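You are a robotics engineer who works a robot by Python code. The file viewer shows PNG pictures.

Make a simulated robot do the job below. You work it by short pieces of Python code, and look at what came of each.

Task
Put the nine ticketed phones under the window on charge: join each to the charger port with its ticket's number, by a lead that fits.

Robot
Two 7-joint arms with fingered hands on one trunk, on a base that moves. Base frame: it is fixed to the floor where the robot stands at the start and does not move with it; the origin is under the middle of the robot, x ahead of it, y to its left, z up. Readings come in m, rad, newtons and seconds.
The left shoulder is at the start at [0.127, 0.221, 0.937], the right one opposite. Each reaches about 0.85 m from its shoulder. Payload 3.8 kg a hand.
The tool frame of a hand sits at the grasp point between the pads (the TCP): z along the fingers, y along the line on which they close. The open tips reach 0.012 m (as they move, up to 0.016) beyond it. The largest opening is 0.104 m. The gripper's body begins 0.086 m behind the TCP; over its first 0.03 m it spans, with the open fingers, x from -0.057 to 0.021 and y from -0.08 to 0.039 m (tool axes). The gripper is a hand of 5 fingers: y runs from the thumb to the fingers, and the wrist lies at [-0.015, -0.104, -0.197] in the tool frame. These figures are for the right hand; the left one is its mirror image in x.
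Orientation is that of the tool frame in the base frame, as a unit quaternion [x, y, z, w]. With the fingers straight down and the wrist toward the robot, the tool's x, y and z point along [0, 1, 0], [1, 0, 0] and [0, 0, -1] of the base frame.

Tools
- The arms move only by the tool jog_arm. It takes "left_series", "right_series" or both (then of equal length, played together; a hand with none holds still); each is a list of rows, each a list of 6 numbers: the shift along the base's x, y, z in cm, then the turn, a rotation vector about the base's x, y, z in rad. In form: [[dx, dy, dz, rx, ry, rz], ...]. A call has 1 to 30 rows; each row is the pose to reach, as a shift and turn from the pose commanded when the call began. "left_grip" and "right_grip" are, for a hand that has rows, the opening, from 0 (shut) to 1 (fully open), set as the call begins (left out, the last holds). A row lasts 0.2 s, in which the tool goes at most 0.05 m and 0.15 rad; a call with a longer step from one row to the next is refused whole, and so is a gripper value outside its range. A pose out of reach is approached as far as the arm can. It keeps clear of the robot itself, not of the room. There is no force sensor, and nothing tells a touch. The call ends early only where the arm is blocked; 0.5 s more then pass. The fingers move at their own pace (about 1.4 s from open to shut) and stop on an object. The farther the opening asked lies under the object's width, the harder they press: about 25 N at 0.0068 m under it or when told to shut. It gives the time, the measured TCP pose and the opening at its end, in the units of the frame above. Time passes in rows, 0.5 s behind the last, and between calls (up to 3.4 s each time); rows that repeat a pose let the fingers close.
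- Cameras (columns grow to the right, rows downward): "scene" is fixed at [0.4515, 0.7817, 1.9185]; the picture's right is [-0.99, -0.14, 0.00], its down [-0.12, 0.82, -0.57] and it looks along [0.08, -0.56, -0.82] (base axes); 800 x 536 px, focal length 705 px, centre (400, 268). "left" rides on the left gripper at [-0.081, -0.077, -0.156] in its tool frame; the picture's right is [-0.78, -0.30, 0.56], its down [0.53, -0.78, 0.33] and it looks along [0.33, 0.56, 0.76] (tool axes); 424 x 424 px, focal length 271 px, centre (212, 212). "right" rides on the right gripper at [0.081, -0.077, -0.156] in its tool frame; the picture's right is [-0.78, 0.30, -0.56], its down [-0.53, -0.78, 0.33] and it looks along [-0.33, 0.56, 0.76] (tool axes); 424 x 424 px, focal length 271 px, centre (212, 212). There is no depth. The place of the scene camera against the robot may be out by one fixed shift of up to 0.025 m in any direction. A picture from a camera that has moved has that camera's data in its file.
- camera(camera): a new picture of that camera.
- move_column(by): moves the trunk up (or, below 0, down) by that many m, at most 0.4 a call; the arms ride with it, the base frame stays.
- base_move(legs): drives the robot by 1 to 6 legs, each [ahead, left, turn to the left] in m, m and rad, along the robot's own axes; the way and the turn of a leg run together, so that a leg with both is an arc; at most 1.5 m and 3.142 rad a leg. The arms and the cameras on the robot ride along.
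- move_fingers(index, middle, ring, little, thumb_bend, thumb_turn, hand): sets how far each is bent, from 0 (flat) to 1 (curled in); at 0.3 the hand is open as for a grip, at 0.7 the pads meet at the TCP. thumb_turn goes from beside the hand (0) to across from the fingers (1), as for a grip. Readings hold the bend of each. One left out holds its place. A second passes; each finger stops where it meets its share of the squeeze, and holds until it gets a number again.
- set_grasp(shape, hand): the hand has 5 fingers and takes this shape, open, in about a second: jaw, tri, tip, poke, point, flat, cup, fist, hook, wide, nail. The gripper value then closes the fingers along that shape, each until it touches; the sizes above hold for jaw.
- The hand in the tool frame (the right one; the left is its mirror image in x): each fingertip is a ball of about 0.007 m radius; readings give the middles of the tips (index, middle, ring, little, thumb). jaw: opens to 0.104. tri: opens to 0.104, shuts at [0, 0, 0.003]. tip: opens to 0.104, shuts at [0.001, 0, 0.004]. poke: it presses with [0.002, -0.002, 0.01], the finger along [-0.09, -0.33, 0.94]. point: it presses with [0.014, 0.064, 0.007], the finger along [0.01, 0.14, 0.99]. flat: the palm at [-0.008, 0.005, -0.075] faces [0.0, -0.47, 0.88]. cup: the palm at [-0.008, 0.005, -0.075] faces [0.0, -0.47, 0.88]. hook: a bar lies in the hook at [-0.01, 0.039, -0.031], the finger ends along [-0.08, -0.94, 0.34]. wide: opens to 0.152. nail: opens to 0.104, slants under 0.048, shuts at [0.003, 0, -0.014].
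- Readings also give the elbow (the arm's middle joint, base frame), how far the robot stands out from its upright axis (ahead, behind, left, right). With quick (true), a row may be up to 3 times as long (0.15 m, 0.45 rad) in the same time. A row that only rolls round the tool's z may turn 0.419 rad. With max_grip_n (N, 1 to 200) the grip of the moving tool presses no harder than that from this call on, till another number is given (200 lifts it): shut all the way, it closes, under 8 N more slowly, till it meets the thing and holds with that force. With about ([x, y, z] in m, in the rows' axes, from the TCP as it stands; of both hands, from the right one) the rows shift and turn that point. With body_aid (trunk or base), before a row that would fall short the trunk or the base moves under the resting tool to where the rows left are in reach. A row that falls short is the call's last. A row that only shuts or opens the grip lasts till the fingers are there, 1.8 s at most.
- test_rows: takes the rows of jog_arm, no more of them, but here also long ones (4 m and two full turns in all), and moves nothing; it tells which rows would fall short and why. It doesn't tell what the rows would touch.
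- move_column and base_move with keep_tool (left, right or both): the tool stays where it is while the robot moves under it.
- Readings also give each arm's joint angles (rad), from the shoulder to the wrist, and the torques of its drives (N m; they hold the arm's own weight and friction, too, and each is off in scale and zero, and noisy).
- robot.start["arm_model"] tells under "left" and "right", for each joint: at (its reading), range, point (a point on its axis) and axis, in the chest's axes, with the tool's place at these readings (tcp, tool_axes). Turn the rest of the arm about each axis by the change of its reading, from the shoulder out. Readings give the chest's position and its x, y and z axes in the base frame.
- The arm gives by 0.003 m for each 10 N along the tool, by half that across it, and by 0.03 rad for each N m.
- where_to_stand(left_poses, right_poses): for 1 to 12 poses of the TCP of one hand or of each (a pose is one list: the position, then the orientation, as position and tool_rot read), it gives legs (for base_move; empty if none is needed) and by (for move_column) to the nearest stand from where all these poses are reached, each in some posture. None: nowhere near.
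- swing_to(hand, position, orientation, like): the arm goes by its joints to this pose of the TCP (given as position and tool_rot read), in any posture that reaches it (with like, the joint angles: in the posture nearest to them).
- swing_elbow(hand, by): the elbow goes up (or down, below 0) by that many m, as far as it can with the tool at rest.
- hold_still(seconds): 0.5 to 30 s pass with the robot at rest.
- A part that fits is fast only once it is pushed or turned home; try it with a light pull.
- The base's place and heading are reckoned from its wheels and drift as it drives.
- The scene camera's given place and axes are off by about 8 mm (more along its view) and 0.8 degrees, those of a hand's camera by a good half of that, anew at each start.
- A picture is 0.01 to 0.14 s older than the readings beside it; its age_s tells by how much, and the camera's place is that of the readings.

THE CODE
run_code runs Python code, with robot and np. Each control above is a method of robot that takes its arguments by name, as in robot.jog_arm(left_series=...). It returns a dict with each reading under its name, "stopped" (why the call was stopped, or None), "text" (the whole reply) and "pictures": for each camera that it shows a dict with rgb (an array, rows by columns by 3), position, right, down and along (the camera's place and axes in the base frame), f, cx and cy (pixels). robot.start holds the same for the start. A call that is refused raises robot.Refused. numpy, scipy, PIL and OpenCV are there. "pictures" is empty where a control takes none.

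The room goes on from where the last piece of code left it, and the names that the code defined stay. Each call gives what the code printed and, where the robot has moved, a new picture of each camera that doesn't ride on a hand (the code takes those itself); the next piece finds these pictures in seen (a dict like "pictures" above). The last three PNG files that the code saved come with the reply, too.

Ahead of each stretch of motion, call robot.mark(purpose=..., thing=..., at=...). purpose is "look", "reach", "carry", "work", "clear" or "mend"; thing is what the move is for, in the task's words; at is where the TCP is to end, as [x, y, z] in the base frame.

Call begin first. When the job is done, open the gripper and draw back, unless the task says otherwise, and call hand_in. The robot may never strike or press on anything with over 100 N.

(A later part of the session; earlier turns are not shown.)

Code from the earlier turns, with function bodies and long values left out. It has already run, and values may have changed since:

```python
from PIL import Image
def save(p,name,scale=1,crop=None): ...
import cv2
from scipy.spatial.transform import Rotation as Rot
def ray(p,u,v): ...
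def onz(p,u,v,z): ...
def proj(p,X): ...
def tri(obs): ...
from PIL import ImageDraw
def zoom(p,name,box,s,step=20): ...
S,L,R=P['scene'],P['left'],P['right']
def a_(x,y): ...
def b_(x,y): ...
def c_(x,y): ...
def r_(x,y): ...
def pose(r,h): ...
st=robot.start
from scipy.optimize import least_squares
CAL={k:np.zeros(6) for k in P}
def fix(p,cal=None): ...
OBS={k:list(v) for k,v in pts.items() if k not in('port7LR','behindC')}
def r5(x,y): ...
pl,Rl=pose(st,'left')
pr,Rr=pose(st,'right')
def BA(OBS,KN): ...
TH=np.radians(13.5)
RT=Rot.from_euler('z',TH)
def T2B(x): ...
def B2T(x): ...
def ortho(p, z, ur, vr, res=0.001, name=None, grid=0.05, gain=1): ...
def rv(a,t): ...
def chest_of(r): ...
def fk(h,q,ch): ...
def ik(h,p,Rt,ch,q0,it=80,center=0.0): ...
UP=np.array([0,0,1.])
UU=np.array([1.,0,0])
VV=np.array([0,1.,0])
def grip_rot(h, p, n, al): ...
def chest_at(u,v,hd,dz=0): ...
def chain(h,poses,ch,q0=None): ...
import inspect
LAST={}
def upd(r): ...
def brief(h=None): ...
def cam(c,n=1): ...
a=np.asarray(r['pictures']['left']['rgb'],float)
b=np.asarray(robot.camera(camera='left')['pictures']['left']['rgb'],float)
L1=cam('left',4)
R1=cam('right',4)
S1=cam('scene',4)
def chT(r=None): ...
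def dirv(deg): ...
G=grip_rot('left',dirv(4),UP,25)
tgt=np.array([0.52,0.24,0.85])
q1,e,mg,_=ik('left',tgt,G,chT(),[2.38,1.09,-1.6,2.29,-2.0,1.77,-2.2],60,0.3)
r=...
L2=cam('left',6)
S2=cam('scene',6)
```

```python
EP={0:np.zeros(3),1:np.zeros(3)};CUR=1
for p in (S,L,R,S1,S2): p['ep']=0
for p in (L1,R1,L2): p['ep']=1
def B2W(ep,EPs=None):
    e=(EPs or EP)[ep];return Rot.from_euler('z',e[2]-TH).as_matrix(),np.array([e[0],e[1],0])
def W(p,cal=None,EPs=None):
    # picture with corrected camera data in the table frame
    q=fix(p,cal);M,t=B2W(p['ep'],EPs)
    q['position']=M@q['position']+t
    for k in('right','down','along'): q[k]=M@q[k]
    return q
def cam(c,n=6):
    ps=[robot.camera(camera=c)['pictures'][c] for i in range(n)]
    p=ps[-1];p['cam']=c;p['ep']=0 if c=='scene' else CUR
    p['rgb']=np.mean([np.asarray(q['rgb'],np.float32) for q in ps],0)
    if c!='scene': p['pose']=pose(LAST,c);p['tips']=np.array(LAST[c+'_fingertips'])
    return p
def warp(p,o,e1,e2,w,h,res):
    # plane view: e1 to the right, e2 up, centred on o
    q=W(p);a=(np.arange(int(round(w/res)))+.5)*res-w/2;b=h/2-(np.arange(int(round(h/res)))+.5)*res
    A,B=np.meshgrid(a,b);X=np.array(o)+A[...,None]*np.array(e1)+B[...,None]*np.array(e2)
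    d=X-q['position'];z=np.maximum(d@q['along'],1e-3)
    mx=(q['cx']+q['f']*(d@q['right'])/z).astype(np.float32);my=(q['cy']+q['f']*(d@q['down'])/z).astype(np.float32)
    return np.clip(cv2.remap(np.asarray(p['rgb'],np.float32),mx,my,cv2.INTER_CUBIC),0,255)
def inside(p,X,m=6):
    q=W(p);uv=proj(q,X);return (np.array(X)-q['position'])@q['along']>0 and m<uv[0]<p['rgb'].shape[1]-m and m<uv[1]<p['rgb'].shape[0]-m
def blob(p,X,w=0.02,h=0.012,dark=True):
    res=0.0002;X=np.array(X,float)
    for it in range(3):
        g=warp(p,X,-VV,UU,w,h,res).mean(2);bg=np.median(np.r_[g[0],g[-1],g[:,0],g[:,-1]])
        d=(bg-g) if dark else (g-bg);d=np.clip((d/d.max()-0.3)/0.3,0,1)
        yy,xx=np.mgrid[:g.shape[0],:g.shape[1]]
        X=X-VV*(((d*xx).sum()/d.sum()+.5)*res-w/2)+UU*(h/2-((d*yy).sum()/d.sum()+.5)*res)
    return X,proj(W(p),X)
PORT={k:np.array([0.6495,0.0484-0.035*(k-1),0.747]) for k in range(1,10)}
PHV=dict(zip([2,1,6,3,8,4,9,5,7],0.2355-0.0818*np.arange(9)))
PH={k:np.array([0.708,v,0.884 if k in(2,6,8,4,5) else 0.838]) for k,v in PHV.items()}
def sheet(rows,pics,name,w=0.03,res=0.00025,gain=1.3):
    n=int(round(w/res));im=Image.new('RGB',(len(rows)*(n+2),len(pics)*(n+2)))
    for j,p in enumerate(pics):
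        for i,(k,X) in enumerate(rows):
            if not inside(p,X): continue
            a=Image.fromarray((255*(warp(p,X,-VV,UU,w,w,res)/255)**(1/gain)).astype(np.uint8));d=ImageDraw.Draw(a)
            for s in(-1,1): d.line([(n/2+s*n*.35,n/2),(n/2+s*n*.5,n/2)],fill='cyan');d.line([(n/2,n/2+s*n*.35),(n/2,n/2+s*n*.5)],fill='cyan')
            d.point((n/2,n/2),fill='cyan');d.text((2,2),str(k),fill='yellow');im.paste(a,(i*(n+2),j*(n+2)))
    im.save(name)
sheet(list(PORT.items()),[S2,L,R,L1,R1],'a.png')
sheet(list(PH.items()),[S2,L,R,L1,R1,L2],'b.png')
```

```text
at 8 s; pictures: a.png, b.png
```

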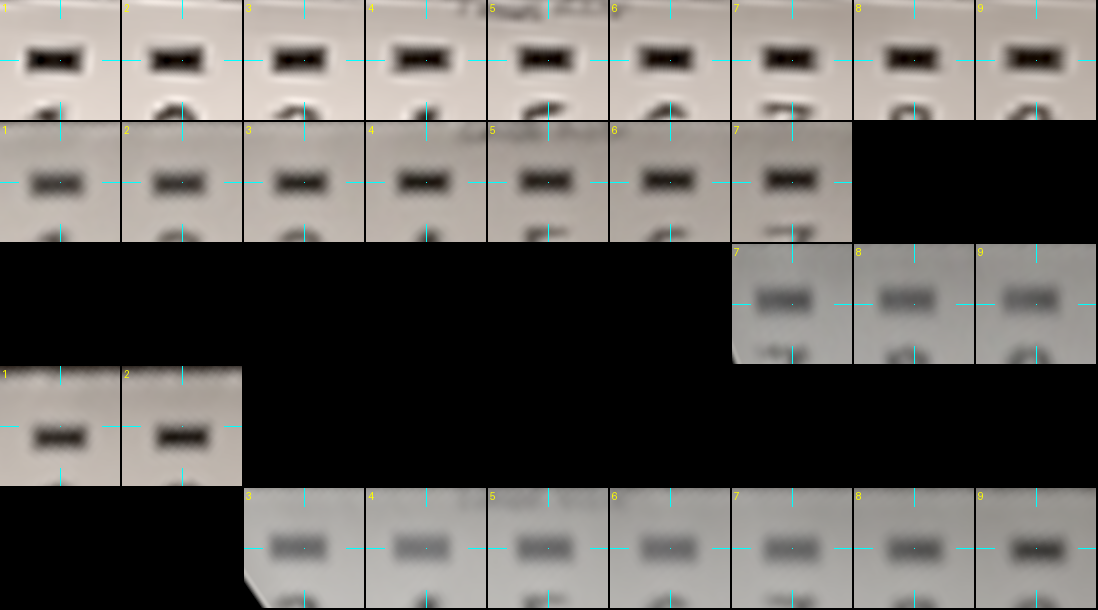

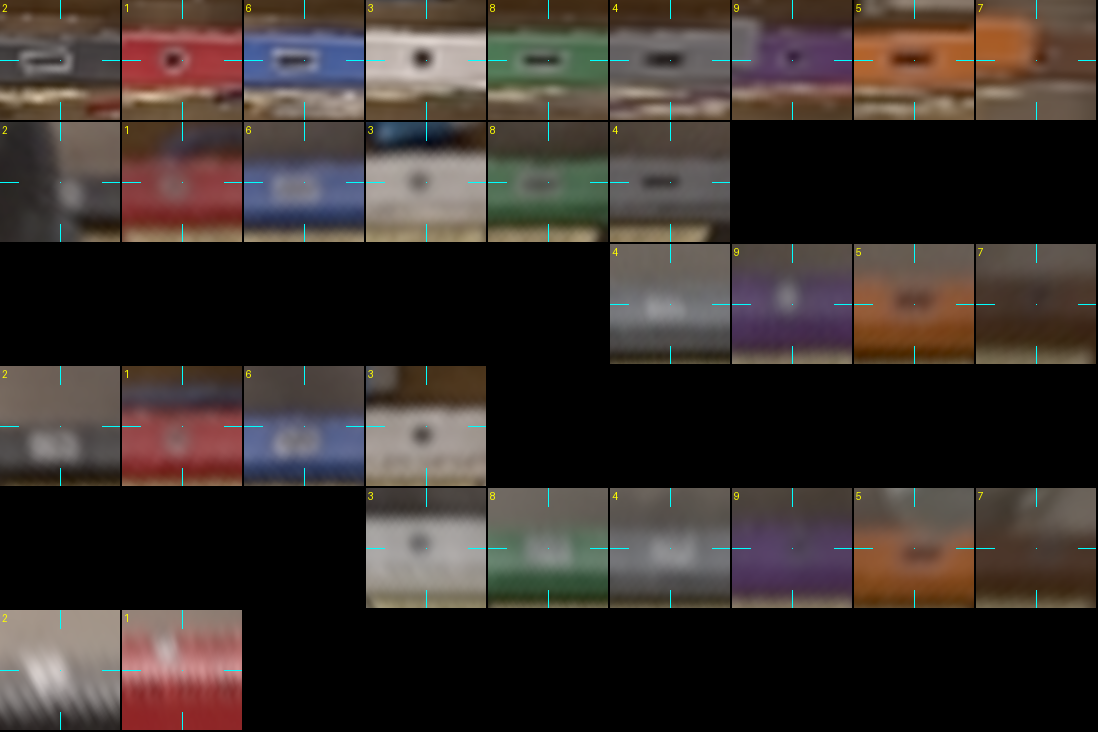

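```python
OB=[]  # (key, picture, u, v, sigma)
def addports(p,ks,s=0.3):
    for k in ks:
        X,uv=blob(p,PORT[k],0.024,0.014);OB.append((('port',k),p,uv[0],uv[1],s))
addports(S2,range(1,10));addports(L,range(1,8));addports(R,[7,8,9]);addports(L1,[1,2]);addports(R1,range(3,10))
ks=list(PH)
cl={0:[(46,61),(173,60),(294,60),(423,58),(542,60),(663,60),(793,58),(911,59)],1:[(175,187),(296,187),(419,182),(540,184),(660,182)],2:[(664,307),(787,296),(914,300)],3:[(54,445),(176,441),(296,442),(422,435)],4:[(419,543),(548,549),(673,548),(922,553)],5:[(47,672),(166,651)]}
for j,p in enumerate([S2,L,R,L1,R1,L2]):
    for x,y in cl[j]:
        i=x//122;X=PH[ks[i]]-VV*(x-i*122-60)*0.00025-UU*(y-j*122-60)*0.00025;uv=proj(W(p),X);OB.append((('ph',ks[i]),p,uv[0],uv[1],0.5))
def o3(k,p,x,y,s=3,sg=0.5): OB.append((k,p,x/s-.5,y/s-.5,sg))
for k in['redA_1','redb_1','redA_2','redb_2','blueA','blueC','blueA_r','blueC_r','screw']:
    for p,u,v in OBS[k]: OB.append((k,p,u,v,0.6))
o3('screw',L2,1068,157);o3('redA_1',L2,919,807);o3('redb_1',L2,886,745)
o3('screw',L1,729,476,2);o3('redA_1',L1,639,677,2);o3('redb_1',L1,627,650,2);o3('blueA_r',R1,386,596,2);o3('blueC_r',R1,373,616,2)
o3('bs1',L2,686,749);o3('bs2',L2,815,1045);o3('bs1',L1,524,625,2);o3('bs2',L1,579,761,2)
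for k,o in[('bs1',b_(561,970)),('bs2',b_(945,931)),('bs1',c_(191,1165))]: OB.append((k,*o,0.5))
KN2=[(S,491,69.5,B2T(pr+Rr.apply(st['right_fingertips'][4])),1.5),(S,431,248.5,B2T(pl+Rl.apply(st['left_fingertips'][4])),1.5)]
LM={};GEO=np.array([0.6495,0.0484,0.747,0.0,-0.035])
def BA2(verbose=True):
    global GEO
    keys=sorted({o[0] for o in OB if o[0][0]!='port'},key=str);eps=[e for e in EP if e!=0]
    X0=[LM[k] if k in LM else tri([(W(p),u,v) for kk,p,u,v,s in OB if kk==k])[0] for k in keys]
    pics=list({id(o[1]):o[1] for o in OB}.values());hp=[p for p in pics if p['cam']!='scene']
    groups={id(p):[o for o in OB if o[1] is p] for p in pics}
    ne=3*len(eps);npn=6*len(hp)
    def un(x):
        cal={'scene':x[:6],'left':x[6:12],'right':x[12:18]};g=x[18:23];E={0:np.zeros(3)};E.update({e:x[23+3*i:26+3*i] for i,e in enumerate(eps)})
        N={id(p):x[23+ne+6*i:29+ne+6*i] for i,p in enumerate(hp)}
        X=dict(zip(keys,x[23+ne+npn:].reshape(-1,3)))
        for k in range(1,10): X[('port',k)]=g[:3]+np.array([g[3],g[4],0])*(k-1)
        return cal,g,E,N,X
    def f(x,det=False):
        cal,g,E,N,X=un(x);r=[];D=[]
        for p in pics:
            q=W(p,{p['cam']:cal[p['cam']]+N.get(id(p),0)},E);gs=groups[id(p)]
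            d=np.array([X[o[0]] for o in gs])-q['position'];z=d@q['along']
            e=np.c_[q['cx']+q['f']*(d@q['right'])/z,q['cy']+q['f']*(d@q['down'])/z]-np.array([o[2:4] for o in gs])
            r.append((e/np.array([o[4] for o in gs])[:,None]).ravel());D+=[(o[0],pics.index(p) if 0 else p['cam'],ee) for o,ee in zip(gs,e)]
        if det: return D
        for p,u,v,Xk,s in KN2: r.append((proj(W(p,cal,E),Xk)-[u,v])/s)
        r+=[cal['scene'][:3]/0.018,cal['scene'][3:]/0.009]
        for h in('left','right'): r+=[cal[h][:3]/0.003,cal[h][3:]/0.005]
        for e in eps: r.append(E[e]/0.01)
        for n in N.values(): r+=[n[:3]/0.0003,n[3:]/0.001]
        return np.concatenate(r)
    x0=np.r_[CAL['scene'],CAL['left'],CAL['right'],GEO,np.ravel([EP[e] for e in eps]),np.zeros(npn),np.ravel(X0)]
    s=least_squares(f,x0,x_scale=0.003,loss='soft_l1',f_scale=2)
    cal,GEO,E,N,X=un(s.x);CAL.update(cal);EP.update(E);LM.update(X)
    for k in range(1,10):
        PORT[k]=X[('port',k)]
        if ('ph',k) in X: PH[k]=X[('ph',k)]
    if verbose:
        cov=np.linalg.inv(s.jac.T@s.jac);sd=np.sqrt(np.diag(cov))
        print('rms',np.sqrt(np.mean(s.fun**2)));print(CAL);print('sd',sd[6:18]);print(EP,'GEO',GEO,sd[18:23])
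        print('big',[(k,c,np.round(e,1)) for k,c,e in f(s.x,True) if np.abs(e).max()>1.0])
        print('pose noise max',np.abs(np.array(list(N.values()))).max(0))
    return s
s=BA2()
for k,X in LM.items():
    if k[0]!='port': print(k,X)
```

```text
rms 0.3911949613331288
{'scene': array([-0.0083,  0.0059, -0.0041,  0.0145, -0.0035,  0.0059]), 'left': array([ 0.0024,  0.0011, -0.0069,  0.0003,  0.0012,  0.0023]), 'right': array([-0.0019, -0.001 ,  0.0011,  0.0009, -0.0004, -0.0019])}
sd [0.0022 0.0018 0.0017 0.0026 0.0028 0.0029 0.0021 0.0023 0.0021 0.0038 0.0036 0.0031]
{0: array([0., 0., 0.]), 1: array([ 0.0015,  0.0009, -0.0001])} GEO [ 0.6473  0.0486  0.7524  0.     -0.0349] [0.002  0.0018 0.0026 0.0001 0.0001]
big []
pose noise max [0.0001 0.0002 0.0001 0.0013 0.0004 0.0008]
('ph', 1) [0.7053 0.1544 0.8425]
('ph', 2) [0.7056 0.2361 0.8862]
('ph', 3) [ 0.7058 -0.0089  0.8427]
('ph', 4) [ 0.7059 -0.1719  0.886 ]
('ph', 5) [ 0.7058 -0.3353  0.887 ]
('ph', 6) [0.7055 0.0732 0.8866]
('ph', 8) [ 0.7058 -0.0906  0.8864]
('ph', 9) [ 0.7057 -0.2533  0.843 ]
blueA [ 0.5446 -0.035   0.7298]
blueA_r [ 0.588  -0.4263  0.7289]
blueC [ 0.5684 -0.0249  0.7283]
blueC_r [ 0.5644 -0.4213  0.7279]
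bs1 [0.6044 0.337  0.7377]
bs2 [0.477  0.3377 0.7392]
redA_1 [0.5203 0.2548 0.7294]
redA_2 [0.5882 0.042  0.7277]
redb_1 [0.5442 0.253  0.7295]
redb_2 [0.5561 0.0489 0.7299]
screw [0.643  0.0882 0.7242]
at 8 s; pictures: none, as the robot has not moved
```

```python
from scipy.interpolate import PchipInterpolator
def w2b(p,Rw=None):
    M,t=B2W(CUR);pb=M.T@(np.array(p,float)-t)
    return pb if Rw is None else (pb,Rot.from_matrix(M.T)*Rw)
def b2w(p,Rb):
    M,t=B2W(CUR);return M@np.array(p)+t,Rot.from_matrix(M)*Rb
def chT(r=None):
    c,Rc=chest_of(r or LAST);M,t=B2W(CUR);return M@c+t,M@Rc
def meas(h): return b2w(*pose(LAST,h))
CMD={'left':(T2B(tgt),RT*G),'right':pose(LAST,'right')}
def cmd(h): return b2w(*CMD[h])
def brief(h=None):
    for hh in ([h] if h else ['left','right']):
        p,Rr=meas(hh);pc,Rc=cmd(hh);t=np.array(LAST[hh+'_fingertips'])
        print(hh,'at',p,'off mm',np.round((p-pc)*1e3,1),'mrad',np.round((Rr*Rc.inv()).as_rotvec()*1e3),'gap',LAST[hh+'_finger_gap'],'idx',t[0],'thb',t[4],'q',np.round(LAST[hh+'_joint angles'],2),'tq',np.round(LAST[hh+'_joint torques'],2))
def plan(h,wps,v=0.04,w=0.13,vend=None,n=None):
    p0,R0=cmd(h);ps=[p0];Rs=[R0]
    for p,Rw in wps: ps.append(np.array(p,float) if p is not None else ps[-1]);Rs.append(Rw if Rw is not None else Rs[-1])
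    c=[max(np.linalg.norm(ps[i+1]-ps[i])/v,(Rs[i+1]*Rs[i].inv()).magnitude()/w,1e-3) for i in range(len(wps))];s=np.r_[0,np.cumsum(c)]
    qs=[Rs[0].as_quat()]
    for Rr_ in Rs[1:]:
        q=Rr_.as_quat();qs.append(q if q@qs[-1]>0 else -q)
    fp=PchipInterpolator(s,np.c_[np.array(ps),np.array(qs)]);ss=np.linspace(0,s[-1],400);Y=fp(ss)
    Pd=Y[:,:3];Rd=Rot.from_quat(Y[:,3:]);vv=np.full(399,v)
    if vend:
        rem=np.cumsum(np.linalg.norm(np.diff(Pd,axis=0),axis=1)[::-1])[::-1];vv=np.minimum(v,vend+0.5*rem)
    cost=np.r_[0,np.cumsum(np.maximum(np.linalg.norm(np.diff(Pd,axis=0),axis=1)/vv,(Rd[1:]*Rd[:-1].inv()).magnitude()/w)+1e-9)]
    tot=cost[-1];N=max(n or 0,int(np.ceil(tot+(1.0 if tot>1.5 else 0))),1)
    if N>=3:
        wt=np.ones(N);wt[0]=wt[-1]=0.5;tt=np.cumsum(wt)/wt.sum()
    else: tt=np.arange(1,N+1)/N
    Y=fp(np.interp(tt*tot,cost,ss));return [(y[:3],Rot.from_quat(y[3:])) for y in Y]
def rows_of(h,path):
    pb,Rb=CMD[h];out=[]
    for p,Rw in path:
        a,b=w2b(p,Rw);out.append([float(x) for x in np.r_[(a-pb)*100,(b*Rb.inv()).as_rotvec()]])
    return out
def run(paths,grips={},force=None,quiet=False):
    n=max(len(p) for p in paths.values())
    for k in range(0,n,30):
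        kw={};ends={}
        for h,pa in paths.items():
            pa=(pa+[pa[-1]]*(n-len(pa)))[k:k+30];kw[h+'_series']=rows_of(h,pa);ends[h]=pa[-1]
            if h in grips and k==0: kw[h+'_grip']=float(grips[h])
        if force is not None and k==0: kw['max_grip_n']=force
        r=upd(robot.jog_arm(**kw))
        if r['stopped']:
            for h in paths: CMD[h]=pose(r,h)
            print(r['text'][:600]);brief();raise RuntimeError('stopped')
        for h in paths: CMD[h]=w2b(*ends[h])
    if not quiet:
        for h in paths: brief(h)
    return r
def go(h,wps,grip=None,force=None,quiet=False,**kw): return run({h:plan(h,wps,**kw)},{} if grip is None else {h:grip},force,quiet)
def test(h,wps,**kw):
    r=robot.test_rows(**{h+'_series':rows_of(h,plan(h,wps,**kw))[:30]});print(r['text'])
def mark(pu,thing,at): robot.mark(purpose=pu,thing=thing,at=[float(x) for x in w2b(at)])
mark('reach','first red lead, charger plug',[0.52,0.255,0.725])
r=go('left',[((0.520,0.255,0.757),G)],grip=0.27,n=6)
print(r['text']);print(r['pictures'].keys())
L3=cam('left');zoom(L3,'l.png',(130,150,370,390),5)
```

```text
left at [0.5221 0.2546 0.7562] off mm [ 2.1 -0.4 -0.8] mrad [-2. -2.  2.] gap 0.0291 idx [-0.0016  0.0212 -0.0144] thb [-0.0017 -0.0229 -0.0147] q [ 2.08  1.22 -1.64  2.39 -2.31  1.6  -2.18] tq [ 9.36 -0.18  7.62 -0.88 -1.   -0.01  0.03]
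clock: 9.8
left_position: [0.447, 0.3683, 0.7562]
left_tool_rot: [0.63, 0.746, 0.14, -0.164]
left_finger_gap: 0.0291
left_shape: nail
left_bend: [0.71, 0.93, 0.95, 0.96, 0.5, 1.0]
left_fingertips: [[-0.0016, 0.0212, -0.0144], [0.0094, -0.0032, -0.0479], [0.0256, -0.0067, -0.0547], [0.0363, -0.0079, -0.0618], [-0.0017, -0.0229, -0.0147]]
left_joint angles: [2.077, 1.22, -1.635, 2.393, -2.307, 1.595, -2.183]
left_joint torques: [9.36, -0.18, 7.62, -0.88, -1.0, -0.01, 0.03]
left_elbow: [0.1396, 0.5326, 0.9484]
right_position: [0.5479, -0.1368, 1.0854]
right_tool_rot: [0.622, 0.783, 0.0, 0.0]
right_finger_gap: 0.1036
right_shape: jaw
right_bend: [0.3, 0.3, 0.3, 0.3, 0.3, 0.97]
right_fingertips: [[0.0062, 0.0583, 0.0029], [-0.0114, 0.0593, 0.0046], [-0.0275, 0.0588, -0.0005], [-0.0437, 0.0576, -0.019], [0.0003, -0.0594, 0.002]]
right_joint angles: [2.419, 0.974, -0.962, 1.756, -1.623, 2.009, -2.409]
right_joint torques: [9.17, -4.01, 5.04, -0.64, -0.3, -0.51, 0.02]
right_elbow: [0.3808, -0.3726, 1.0269]
left joints allow a turn about the tool's z of: [0.698, -4.887]
trunk travel left (down, up): [-0.05, 0.406]
robot x, y, heading: [-0.0018, -0.0003, 0.231]
stands out: [0.579, 0.342, 0.548, 0.526]
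chest position: [0.0879, 0.0205, 0.9544]
chest axes: [[0.8866, 0.2063, -0.4139], [-0.2266, 0.974, 0.0], [0.4032, 0.0938, 0.9103]]
dict_keys([])
at 10 s; pictures: scene, l.png
```

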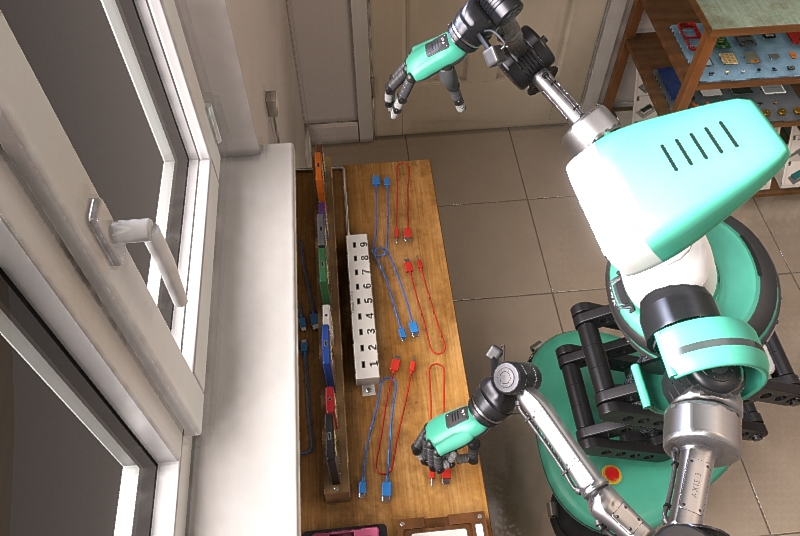

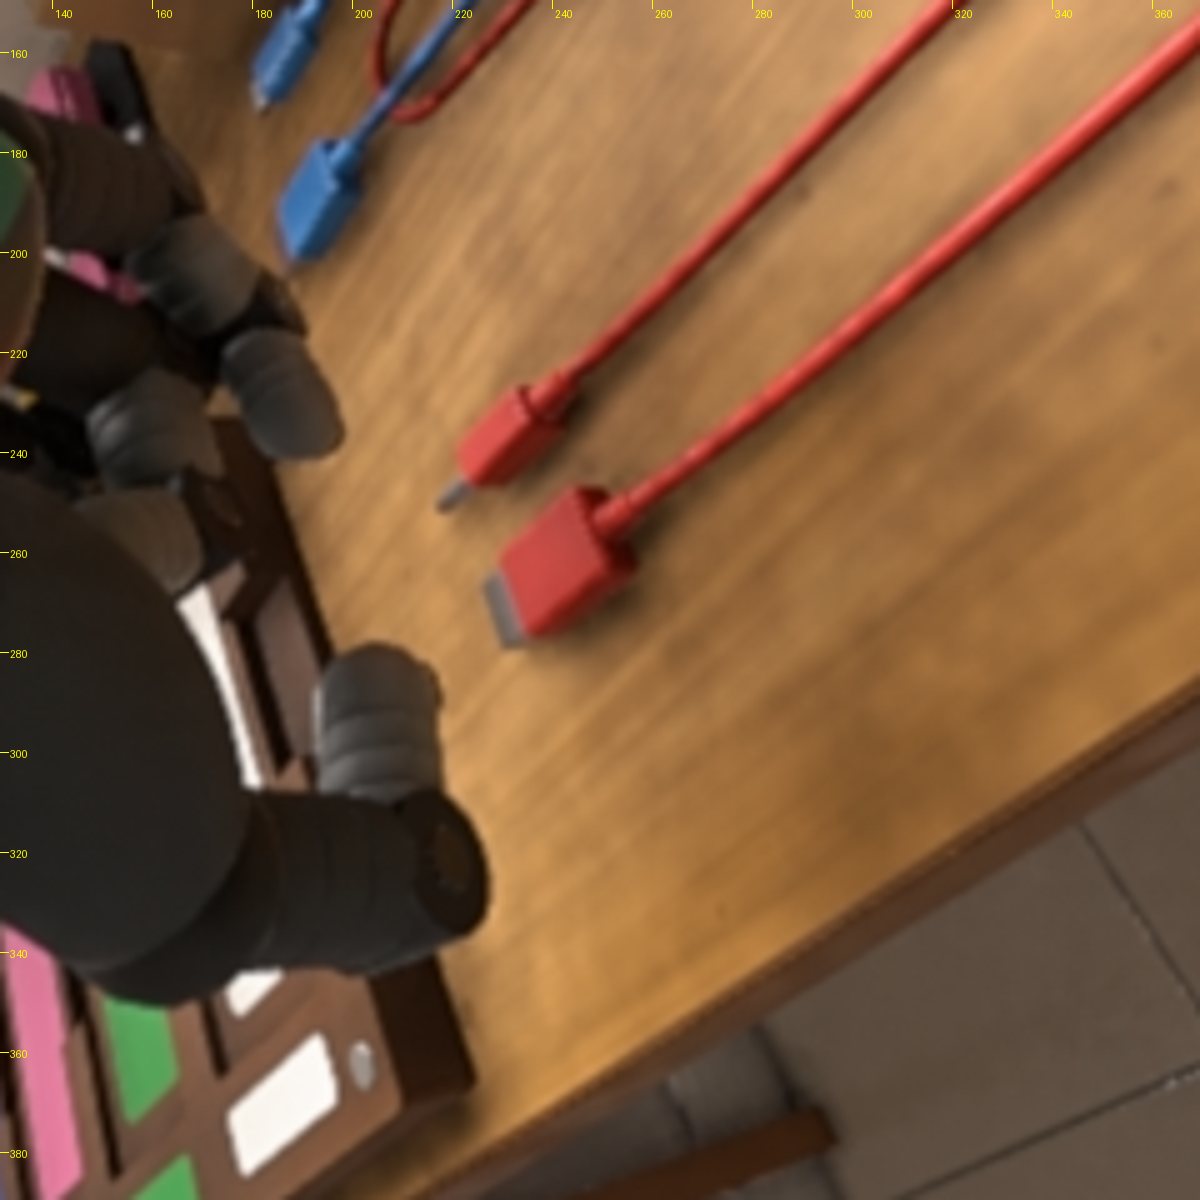

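```python
def crop(p,box,s,gain=1.0,lines=None,pts_=None):
    a=np.clip(np.asarray(p['rgb'],np.float32),0,255);a=255*(a/255)**(1/gain)
    M=np.array([[s,0,-box[0]*s+(s-1)/2],[0,s,-box[1]*s+(s-1)/2]],np.float32)
    b=cv2.warpAffine(a,M,((box[2]-box[0])*s,(box[3]-box[1])*s),flags=cv2.INTER_CUBIC)
    im=Image.fromarray(np.clip(b,0,255).astype(np.uint8));d=ImageDraw.Draw(im)
    if lines or pts_:
        q=W(p);f=lambda X:tuple((proj(q,X)-box[:2]+.5)*s)
        for A,B,c in lines or []: d.line([f(A),f(B)],fill=c)
        for A,c in pts_ or []: x,y=f(A);d.ellipse([x-2,y-2,x+2,y+2],fill=c)
    return im
def hcat(ims,name):
    im=Image.new('RGB',(sum(i.width for i in ims),max(i.height for i in ims)));x=0
    for i in ims: im.paste(i,(x,0));x+=i.width
    im.save(name)
hcat([crop(L2,(275,230,335,290),12,1.2),crop(L3,(210,220,270,280),12,1.2)],'a.png')
```

```text
at 10 s; pictures: a.png
```

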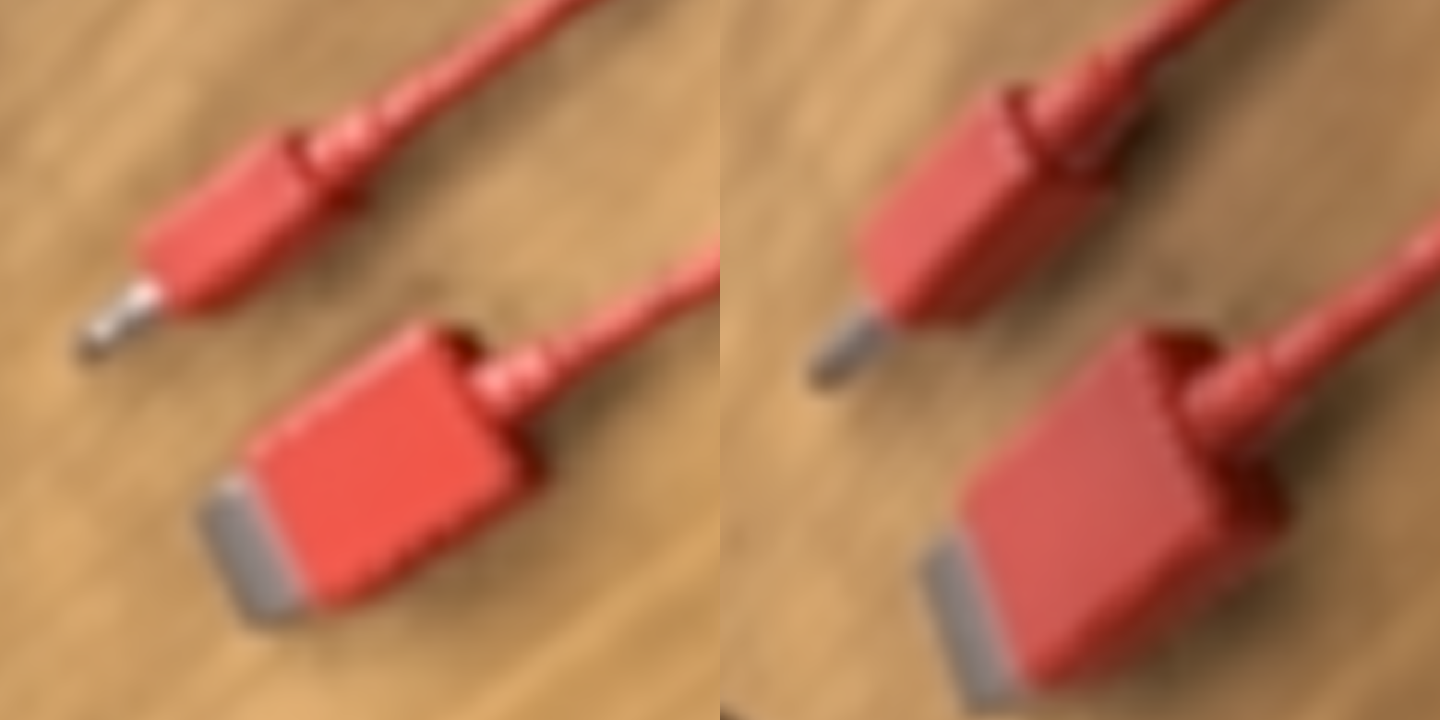

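```python
from scipy.spatial import ConvexHull
import itertools
DIM={'A':dict(L=.024,W=.016,H=.008,ml=.010,mw=.012,mh=.0045),'B':dict(L=.020,W=.008,H=.008,ml=.012,mw=.002,mh=.002),'C':dict(L=.020,W=.012,H=.007,ml=.007,mw=.0083,mh=.0025)}
SG=np.array(list(itertools.product([-1,1],repeat=3)),float)
def chroma(p,col):
    a=np.asarray(p['rgb'],np.float32)+6
    return (a[...,0]-a[...,1])/(a[...,0]+a[...,1]) if col=='red' else (a[...,2]-a[...,0])/(a[...,2]+a[...,0])
def projN(q,X):
    d=X-q['position'];z=d@q['along'];return np.c_[q['cx']+q['f']*(d@q['right'])/z,q['cy']+q['f']*(d@q['down'])/z]
def sdist(poly,Pn):
    a=poly;b=np.roll(poly,-1,0);e=b-a;t=np.clip(((Pn[:,None]-a)*e).sum(2)/(e*e).sum(1),0,1)
    d=np.linalg.norm(Pn[:,None]-a-t[...,None]*e,axis=2).min(1);cr=e[:,0]*(Pn[:,None,1]-a[:,1])-e[:,1]*(Pn[:,None,0]-a[:,0])
    return np.where((cr>=0).all(1),-d,d)
RND=0.0008
def hull(q,c,M,dm):
    uv=projN(q,c+(SG*(np.array([dm['L'],dm['W'],dm['H']])/2-RND))@M.T);return uv[ConvexHull(uv).vertices],RND*q['f']/((c-q['position'])@q['along'])
def samp(img,xy): return cv2.remap(img,xy[...,0].astype(np.float32),xy[...,1].astype(np.float32),cv2.INTER_CUBIC)
def edgepts(p,q,c,M,dm,col,rng=3.0,occ=None):
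    # search along the outline's normals for where the plug's colour ends
    poly,r=hull(q,c,M,dm);P0=[];N0=[]
    for a,b in zip(poly,np.roll(poly,-1,0)):
        l=np.linalg.norm(b-a);e=(b-a)/l;n=np.array([e[1],-e[0]])
        for t in np.arange(0.7,l-0.6,1.0): P0.append(a+e*t+n*r);N0.append(n)
    P0=np.array(P0);N0=np.array(N0);ts=np.arange(-rng-2,rng+2.01,0.2);xy=P0[:,None]+N0[:,None]*ts[None,:,None]
    rgb=samp(np.asarray(p['rgb'],np.float32),xy);chm=samp(chroma(p,col),xy);thr=0.34 if col=='red' else 0.13;out=[]
    H_,W_=p['rgb'].shape[:2]
    for i in range(len(P0)):
        if not(2<P0[i,0]<W_-3 and 2<P0[i,1]<H_-3): continue
        k=[j for j in range(9,len(ts)-10) if chm[i,j]>=thr>chm[i,j+1]]
        if not k: continue
        j=min(k,key=lambda j:abs(ts[j]))
        ci,co=rgb[i,j-8],rgb[i,j+9]
        if chm[i,j+9]>thr-0.04: continue
        dv=ci-co;al=(rgb[i,j-8:j+10]-co)@dv/(dv@dv);t=ts[j-8]-0.1+np.clip(al,0,1).sum()*0.2
        x=P0[i]+N0[i]*t
        if occ is not None and occ(x): continue
        out.append(x)
    return np.array(out).reshape(-1,2)
def frame(p,n):
    p=np.array(p,float);p/=np.linalg.norm(p);n=np.array(n,float);n=n-p*(n@p);n/=np.linalg.norm(n);return np.array([p,np.cross(n,p),n]).T
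def wire(c,M,dm,cb='cyan',cm='yellow'):
    out=[]
    for cen,hs,col in[(c,np.array([dm['L'],dm['W'],dm['H']])/2,cb),(c+M[:,0]*(dm['L']+dm['ml'])/2,np.array([dm['ml'],dm['mw'],dm['mh']])/2,cm)]:
        X=cen+(SG*hs)@M.T
        out+=[(X[i],X[j],col) for i in range(8) for j in range(i) if np.abs(SG[i]-SG[j]).sum()==2]
    return out
def around(p,X,half=30,s=8,gain=1.2,lines=None,pts_=None,ep=None):
    u,v=np.round(proj(W(p),X)).astype(int);box=(u-half,v-half,u+half,v+half);im=crop(p,box,s,gain,lines,pts_);d=ImageDraw.Draw(im)
    if ep is not None:
        for x,y in (ep-box[:2]+.5)*s: d.ellipse([x-1,y-1,x+1,y+1],fill='lime')
    d.text((2,2),'%s %d,%d x%d'%(p['cam'],box[0],box[1],s),fill='yellow');return im
def fit_flat(pics,kind,col,u,v,yaw,zt,freez=False,freed=False,show=None):
    dm=dict(DIM[kind]);x=np.array([u,v,np.radians(yaw),zt,dm['L'],dm['W'],dm['H']]);qs=[W(p) for p in pics]
    free=[0,1,2]+([3] if freez else [])+([4,5,6] if freed else [])
    def un(y):
        z=x.copy();z[free]=y;d=dict(dm,L=z[4],W=z[5],H=z[6]);return np.array([z[0],z[1],z[3]+z[6]/2]),frame(dirv(np.degrees(z[2])),UP),d
    for rng in(6,4,2.5,1.5,1.5):
        c,M,d=un(x[free]);E=[edgepts(p,q,c,M,d,col,rng) for p,q in zip(pics,qs)]
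        def f(y):
            c,M,d=un(y);r=[]
            for q,e in zip(qs,E):
                po,rr=hull(q,c,M,d)
                if len(e): r.append(sdist(po,e)-rr)
            return np.concatenate(r)
        s=least_squares(f,x[free],x_scale=np.array([.001,.001,.05,.001,.001,.001,.001])[free],loss='cauchy',f_scale=max(0.3,rng/4),diff_step=1e-4);x[free]=s.x
    c,M,d=un(x[free]);print(kind,col,'c',c,'yaw %.1f'%np.degrees(x[2]),'zt %.4f'%x[3],'dims',x[4:],'n',[len(e) for e in E],'med %.2f'%np.median(np.abs(s.fun)))
    ims=[around(p,c,lines=wire(c,M,d),ep=e) for p,e in zip(pics,E)]
    return c,np.degrees(x[2]),ims
c,y,i1=fit_flat([L2,L3,L1],'A','red',0.5203,0.255,4,0.724,True,True)
c,y,i2=fit_flat([L2,L3,L1],'B','red',0.5445,0.2545,4,0.724,True,True)
c,y,i3=fit_flat([L2,L3,L1],'A','blue',0.626,0.275,5,0.724,True,True)
c,y,i4=fit_flat([L2,L3,L1],'C','blue',0.665,0.268,8,0.724,True,True)
hcat(i1[:2]+i2[1:2],'a.png');hcat(i3[:1]+i4[:2],'b.png')
```

```text
A red c [0.5194 0.255  0.7275] yaw 4.9 zt 0.7238 dims [0.0224 0.0146 0.0074] n [60, 71, 31] med 0.28
B red c [0.5432 0.2534 0.7279] yaw 6.1 zt 0.7233 dims [0.0192 0.0071 0.0093] n [42, 48, 18] med 0.37
A blue c [0.6242 0.2756 0.7281] yaw 4.9 zt 0.7245 dims [0.0218 0.0147 0.0071] n [42, 51, 26] med 0.19
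C blue c [0.6642 0.2667 0.7272] yaw 6.7 zt 0.7243 dims [0.0202 0.0111 0.0058] n [33, 39, 20] med 0.16
at 10 s; pictures: a.png, b.png
```

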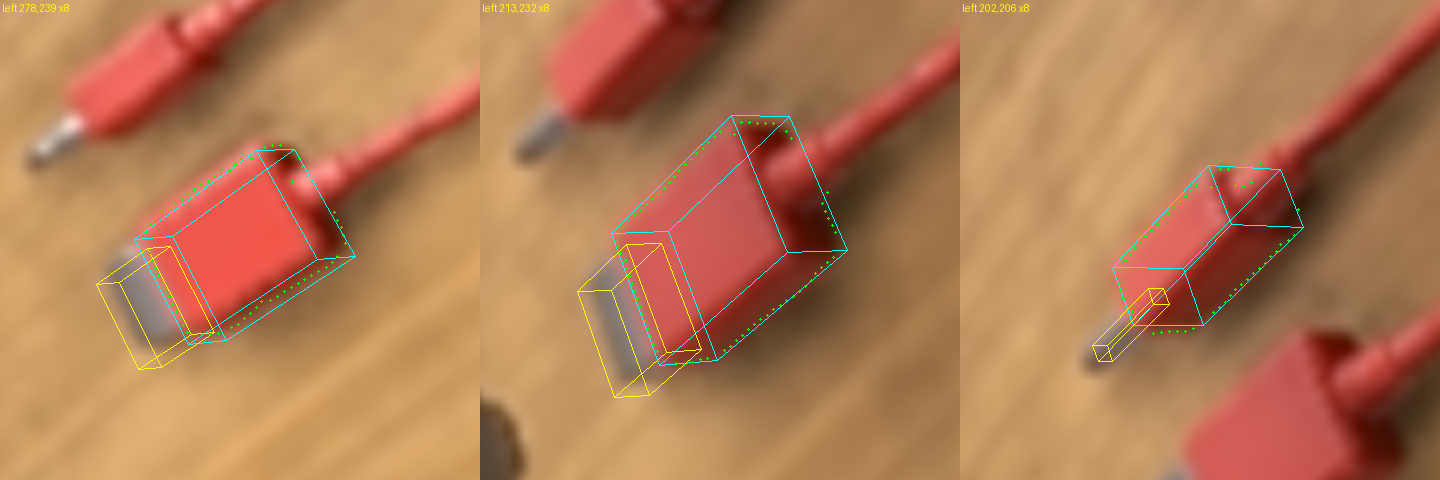

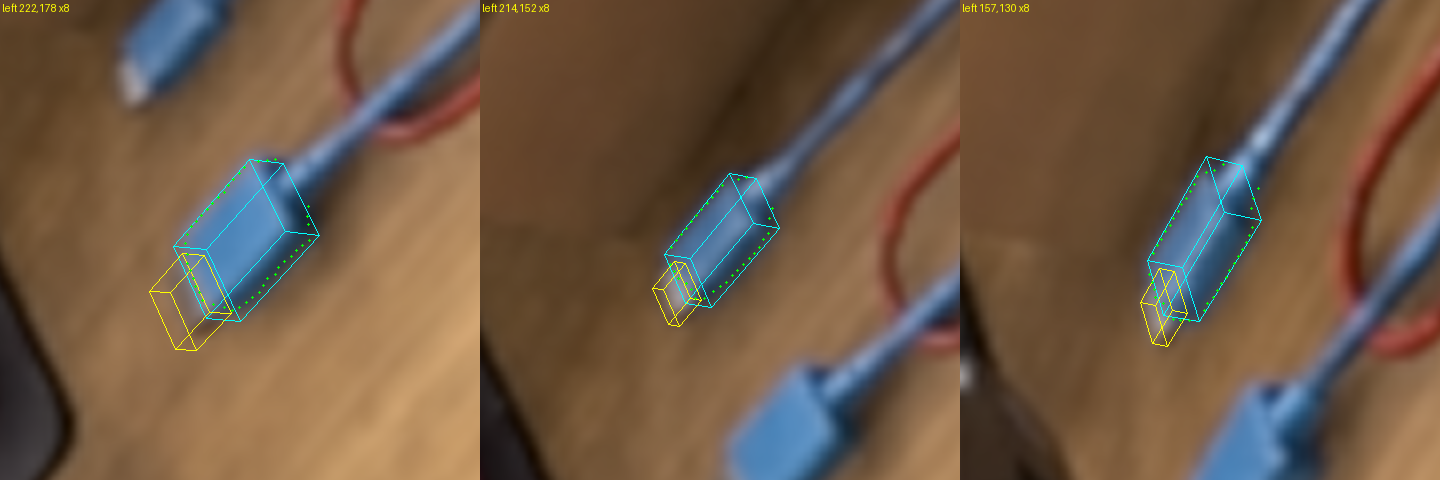

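```python
DIM['A'].update(L=.023,W=.015,H=.0075,ml=.009);DIM['B'].update(L=.020,W=.008,H=.008);DIM['C'].update(L=.020,W=.0115,H=.006)
S3=cam('scene')
def toolgrid(p,h,pose_=None):
    pp,Rr_=pose_ or meas(h);out=[]
    for t in LAST[h+'_fingertips']: out.append((pp+Rr_.apply(t),'red'))
    out.append((pp,'lime'));return out
pp,Rw=meas('left')
ln=[(pp+Rw.apply([x,-0.03,z]),pp+Rw.apply([x,0.04,z]),c) for x,c in[(0.011,'cyan'),(0.028,'yellow'),(0.043,'magenta')] for z in(-0.02,)]
hcat([crop(S3,(400,410,490,490),8,1.3,ln,toolgrid(S3,'left')),crop(L3,(110,170,230,330),5,1.8,ln,toolgrid(L3,'left'))],'a.png')
```

```text
at 10 s; pictures: a.png
```

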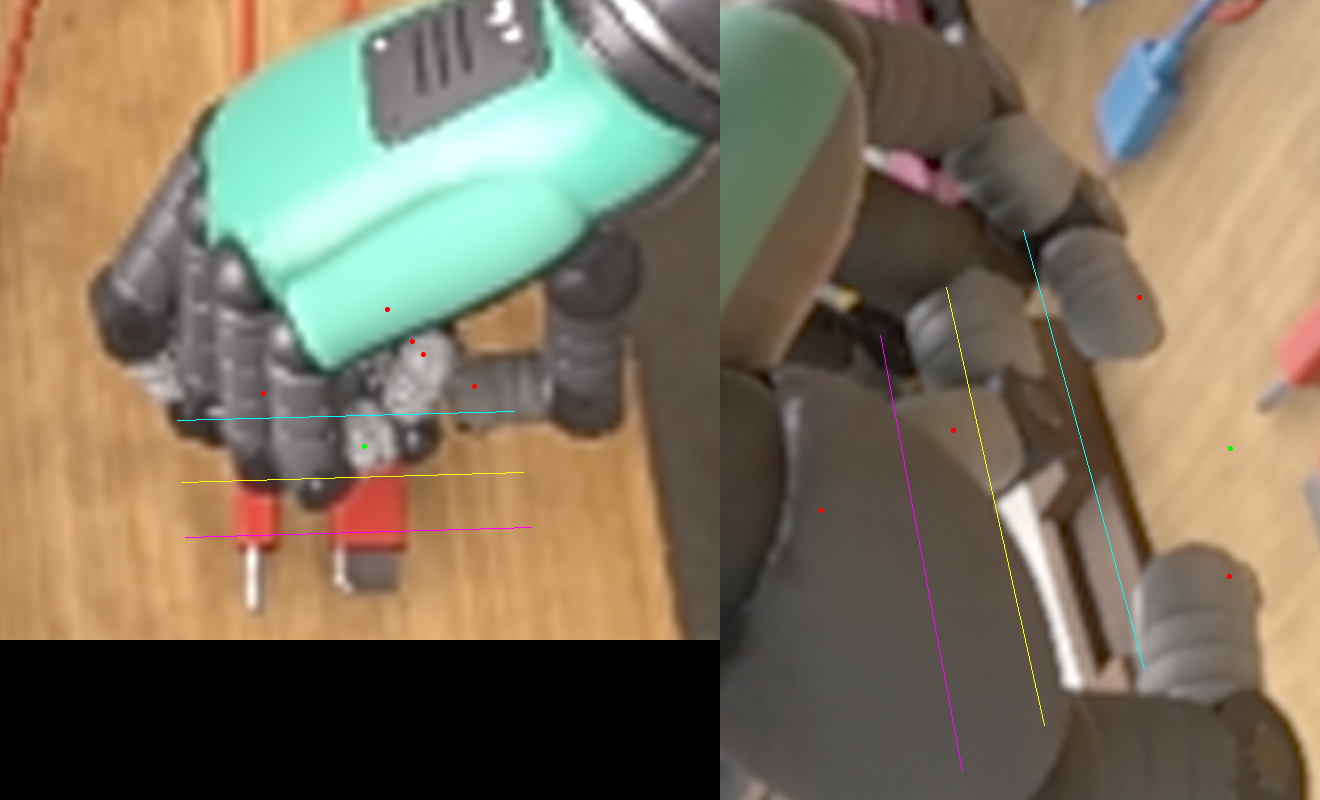

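```python
import io,contextlib
def quiet(f,*a,**k):
    with contextlib.redirect_stdout(io.StringIO()): return f(*a,**k)
OB[:]=[o for o in OB if o[0] not in('redA_1','redb_1')]
ZT=0.724
for key,kind,col,u,v,y,pics in[('A1','A','red',.5194,.255,5,[L,L1,L2,L3,S]),('B1','B','red',.5432,.2534,6,[L,L1,L2,L3,S]),('A2','A','blue',.6242,.2756,5,[L1,L2,L3,S]),('C2','C','blue',.6642,.2667,7,[L1,L2,L3,S])]:
    for p in pics:
        c,yy,_=quiet(fit_flat,[p],kind,col,u,v,y,ZT);uv=proj(W(p),c);OB.append((key,p,uv[0],uv[1],0.35))
OB.append(('bs2',L3,130+362/5-.5,150+1066/5-.5,0.5))
# fingertips in the hand's own camera: known in the tool frame
TIPS=[(L3,4,205.7,290.3,0.8),(L3,0,188.1,231.9,0.8)]
src=inspect.getsource if 0 else None
def add_tip(p,i,u,v,s):
    pb,Rb=p['pose'];KN2.append((p,u,v,None,s,pb+Rb.apply(p['tips'][i])))
KT=[]
def BA2(verbose=True):
    global GEO
    keys=sorted({o[0] for o in OB if o[0][0]!='port'},key=str);eps=[e for e in EP if e!=0]
    X0=[LM[k] if k in LM else tri([(W(p),u,v) for kk,p,u,v,s in OB if kk==k])[0] for k in keys]
    pics=list({id(o[1]):o[1] for o in OB}.values());hp=[p for p in pics if p['cam']!='scene']
    groups={id(p):[o for o in OB if o[1] is p] for p in pics}
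    ne=3*len(eps);npn=6*len(hp)
    def un(x):
        cal={'scene':x[:6],'left':x[6:12],'right':x[12:18]};g=x[18:23];E={0:np.zeros(3)};E.update({e:x[23+3*i:26+3*i] for i,e in enumerate(eps)})
        N={id(p):x[23+ne+6*i:29+ne+6*i] for i,p in enumerate(hp)}
        X=dict(zip(keys,x[23+ne+npn:].reshape(-1,3)))
        for k in range(1,10): X[('port',k)]=g[:3]+np.array([g[3],g[4],0])*(k-1)
        return cal,g,E,N,X
    def f(x,det=False):
        cal,g,E,N,X=un(x);r=[];D=[]
        for p in pics:
            q=W(p,{p['cam']:cal[p['cam']]+N.get(id(p),0)},E);gs=groups[id(p)]
            e=projN(q,np.array([X[o[0]] for o in gs]))-np.array([o[2:4] for o in gs])
            r.append((e/np.array([o[4] for o in gs])[:,None]).ravel())
            if det: D+=[(o[0],p['cam'],ee) for o,ee in zip(gs,e)]
        for p,i,u,v,s in TIPS:
            e=proj(fix(p,cal),p['pose'][0]+p['pose'][1].apply(p['tips'][i]))-[u,v];r.append(e/s);D.append((('tip',i),p['cam'],e))
        if det: return D
        for p,u,v,Xk,s in KN2: r.append((proj(W(p,cal,E),Xk)-[u,v])/s)
        r+=[cal['scene'][:3]/0.018,cal['scene'][3:]/0.009]
        for h in('left','right'): r+=[cal[h][:3]/0.003,cal[h][3:]/0.005]
        for e in eps: r.append(E[e]/0.02)
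        for n in N.values(): r+=[n[:3]/0.0003,n[3:]/0.001]
        return np.concatenate(r)
    x0=np.r_[CAL['scene'],CAL['left'],CAL['right'],GEO,np.ravel([EP[e] for e in eps]),np.zeros(npn),np.ravel(X0)]
    s=least_squares(f,x0,x_scale=0.003,loss='soft_l1',f_scale=2,max_nfev=25)
    cal,GEO,E,N,X=un(s.x);CAL.update(cal);EP.update(E);LM.update(X)
    for k in range(1,10):
        PORT[k]=X[('port',k)]
        if ('ph',k) in X: PH[k]=X[('ph',k)]
    if verbose:
        cov=np.linalg.inv(s.jac.T@s.jac);sd=np.sqrt(np.diag(cov))
        print('rms',np.sqrt(np.mean(s.fun**2)));print(CAL);print('sd',sd[6:18]);print(EP,'GEO',GEO,sd[18:23])
        print('big',[(k,c,np.round(e,1)) for k,c,e in f(s.x,True) if np.abs(e).max()>1.0 or k[0]=='tip'])
        print('pose noise max',np.abs(np.array(list(N.values()))).max(0))
    return s
s=BA2()
for k in['A1','B1','A2','C2','screw']: print(k,LM[k])
```

```text
rms 0.4402282374359697
{'scene': array([-0.0084,  0.0041, -0.003 ,  0.0131, -0.0039,  0.0072]), 'left': array([ 0.0063, -0.0018, -0.0049, -0.0022, -0.0004,  0.005 ]), 'right': array([-0.0021, -0.    ,  0.0039, -0.0011,  0.0004, -0.0003])}
sd [0.0006 0.0006 0.0014 0.0022 0.0024 0.0026 0.002  0.002  0.0018 0.0037 0.0035 0.003 ]
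{0: array([0., 0., 0.]), 1: array([ 0.0011, -0.0007,  0.0016])} GEO [ 0.6481  0.0465  0.7488  0.     -0.0349] [0.0012 0.0011 0.0015 0.0001 0.0001]
big [(('tip', 4), 'left', array([ 0.1, -0.8])), (('tip', 0), 'left', array([0.2, 0.6]))]
pose noise max [0.0001 0.0002 0.0002 0.001  0.0007 0.0007]
A1 [0.5206 0.2525 0.7234]
B1 [0.5443 0.2511 0.7241]
A2 [0.6252 0.2729 0.7239]
C2 [0.6659 0.2653 0.7226]
screw [0.6438 0.0864 0.72  ]
at 10 s; pictures: none, as the robot has not moved
```

```python
ZT=0.720
cA,yA,_=fit_flat([L2,L3],'A','red',*LM['A1'][:2],5,ZT,True);cB,yB,_=fit_flat([L2,L3],'B','red',*LM['B1'][:2],5,ZT,True)
r=upd(robot.set_grasp(shape='tip',hand='left'))
G=grip_rot('left',dirv(yA),UP,35)
r=go('left',[((cA[0]-0.004,cA[1]-0.003,0.745),G)],grip=0.19,n=6)
print(LAST['left_fingertips'],LAST['left_bend'])
L4=cam('left');pp,Rw=meas('left')
hcat([crop(L4,(130,170,310,350),6,1.3,wire(cA,frame(dirv(yA),UP),DIM['A']),toolgrid(L4,'left'))],'a.png')
```

```text
A red c [0.5221 0.2551 0.721 ] yaw 5.4 zt 0.7173 dims [0.023  0.015  0.0075] n [61, 72] med 0.17
B red c [0.5461 0.2539 0.7218] yaw 5.8 zt 0.7178 dims [0.02  0.008 0.008] n [39, 49] med 0.18
left at [0.5175 0.2516 0.7443] off mm [-0.6 -0.5 -0.7] mrad [-0. -2.  6.] gap 0.0203 idx [-0.0008  0.0158  0.0046] thb [ 0.     -0.0191  0.0028] q [ 2.05  1.11 -1.71  2.4  -2.45  1.73 -2.18] tq [ 9.86 -0.4   7.93 -0.57 -0.99  0.26 -0.04]
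[[-0.0008, 0.0158, 0.0046], [0.0087, -0.0045, -0.0468], [0.0256, -0.0067, -0.0547], [0.036, -0.0078, -0.0609], [0.0, -0.0191, 0.0028]] [0.62, 0.93, 0.95, 0.96, 0.61, 1.0]
at 12 s; pictures: scene, a.png
```

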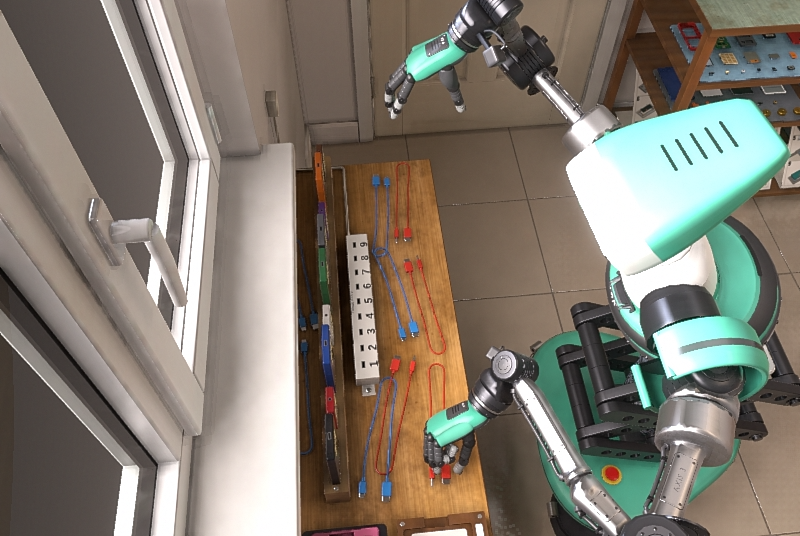

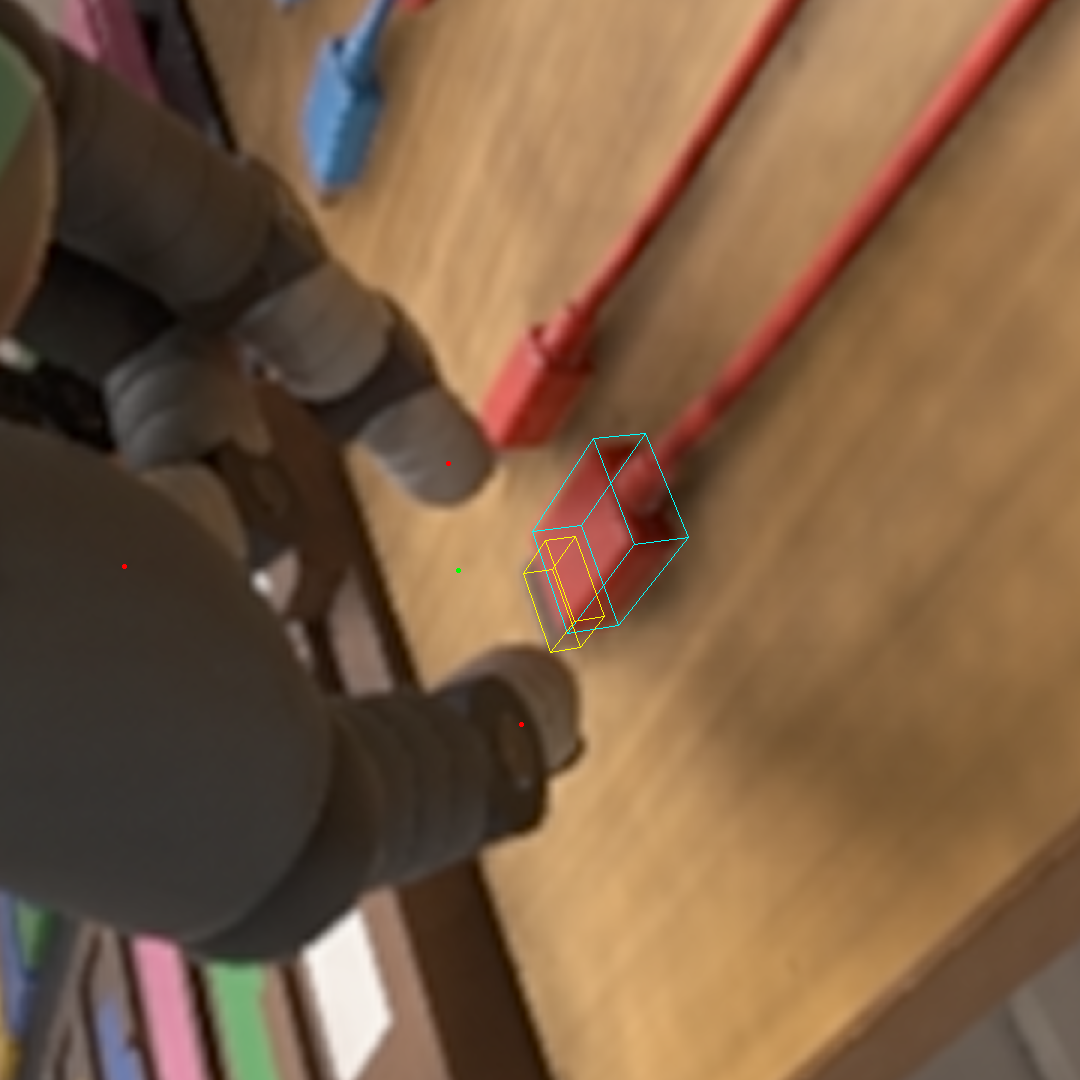

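```python
cA,yA,_=fit_flat([L2,L3,L4],'A','red',*cA[:2],5,0.718,True);cB,yB,_=fit_flat([L2,L3,L4],'B','red',*cB[:2],5,0.718,True)
cA,yA,_=fit_flat([L4],'A','red',*cA[:2],5,0.7185)
r=go('left',[((cA[0]-0.002,cA[1]-0.003,0.7315),G)],v=0.008)
L5=cam('left')
hcat([crop(L5,(160,200,270,310),8,1.3,wire(cA,frame(dirv(yA),UP),DIM['A']),toolgrid(L5,'left'))],'a.png')
```

```text
A red c [0.5217 0.2548 0.7215] yaw 5.2 zt 0.7178 dims [0.023  0.015  0.0075] n [61, 72, 70] med 0.31
B red c [0.5461 0.254  0.7217] yaw 5.7 zt 0.7177 dims [0.02  0.008 0.008] n [38, 49, 44] med 0.18
A red c [0.5212 0.2546 0.7223] yaw 6.6 zt 0.7185 dims [0.023  0.015  0.0075] n [67] med 0.22
left at [0.5202 0.2503 0.7311] off mm [ 1.  -1.3 -0.4] mrad [ 1. -3.  6.] gap 0.0185 idx [-0.0004  0.016   0.0045] thb [ 0.0017 -0.0185  0.0023] q [ 2.05  1.09 -1.76  2.38 -2.48  1.71 -2.16] tq [ 8.76 -0.13  7.2   0.19 -0.8  -0.01  0.16]
at 13 s; pictures: scene, a.png
```

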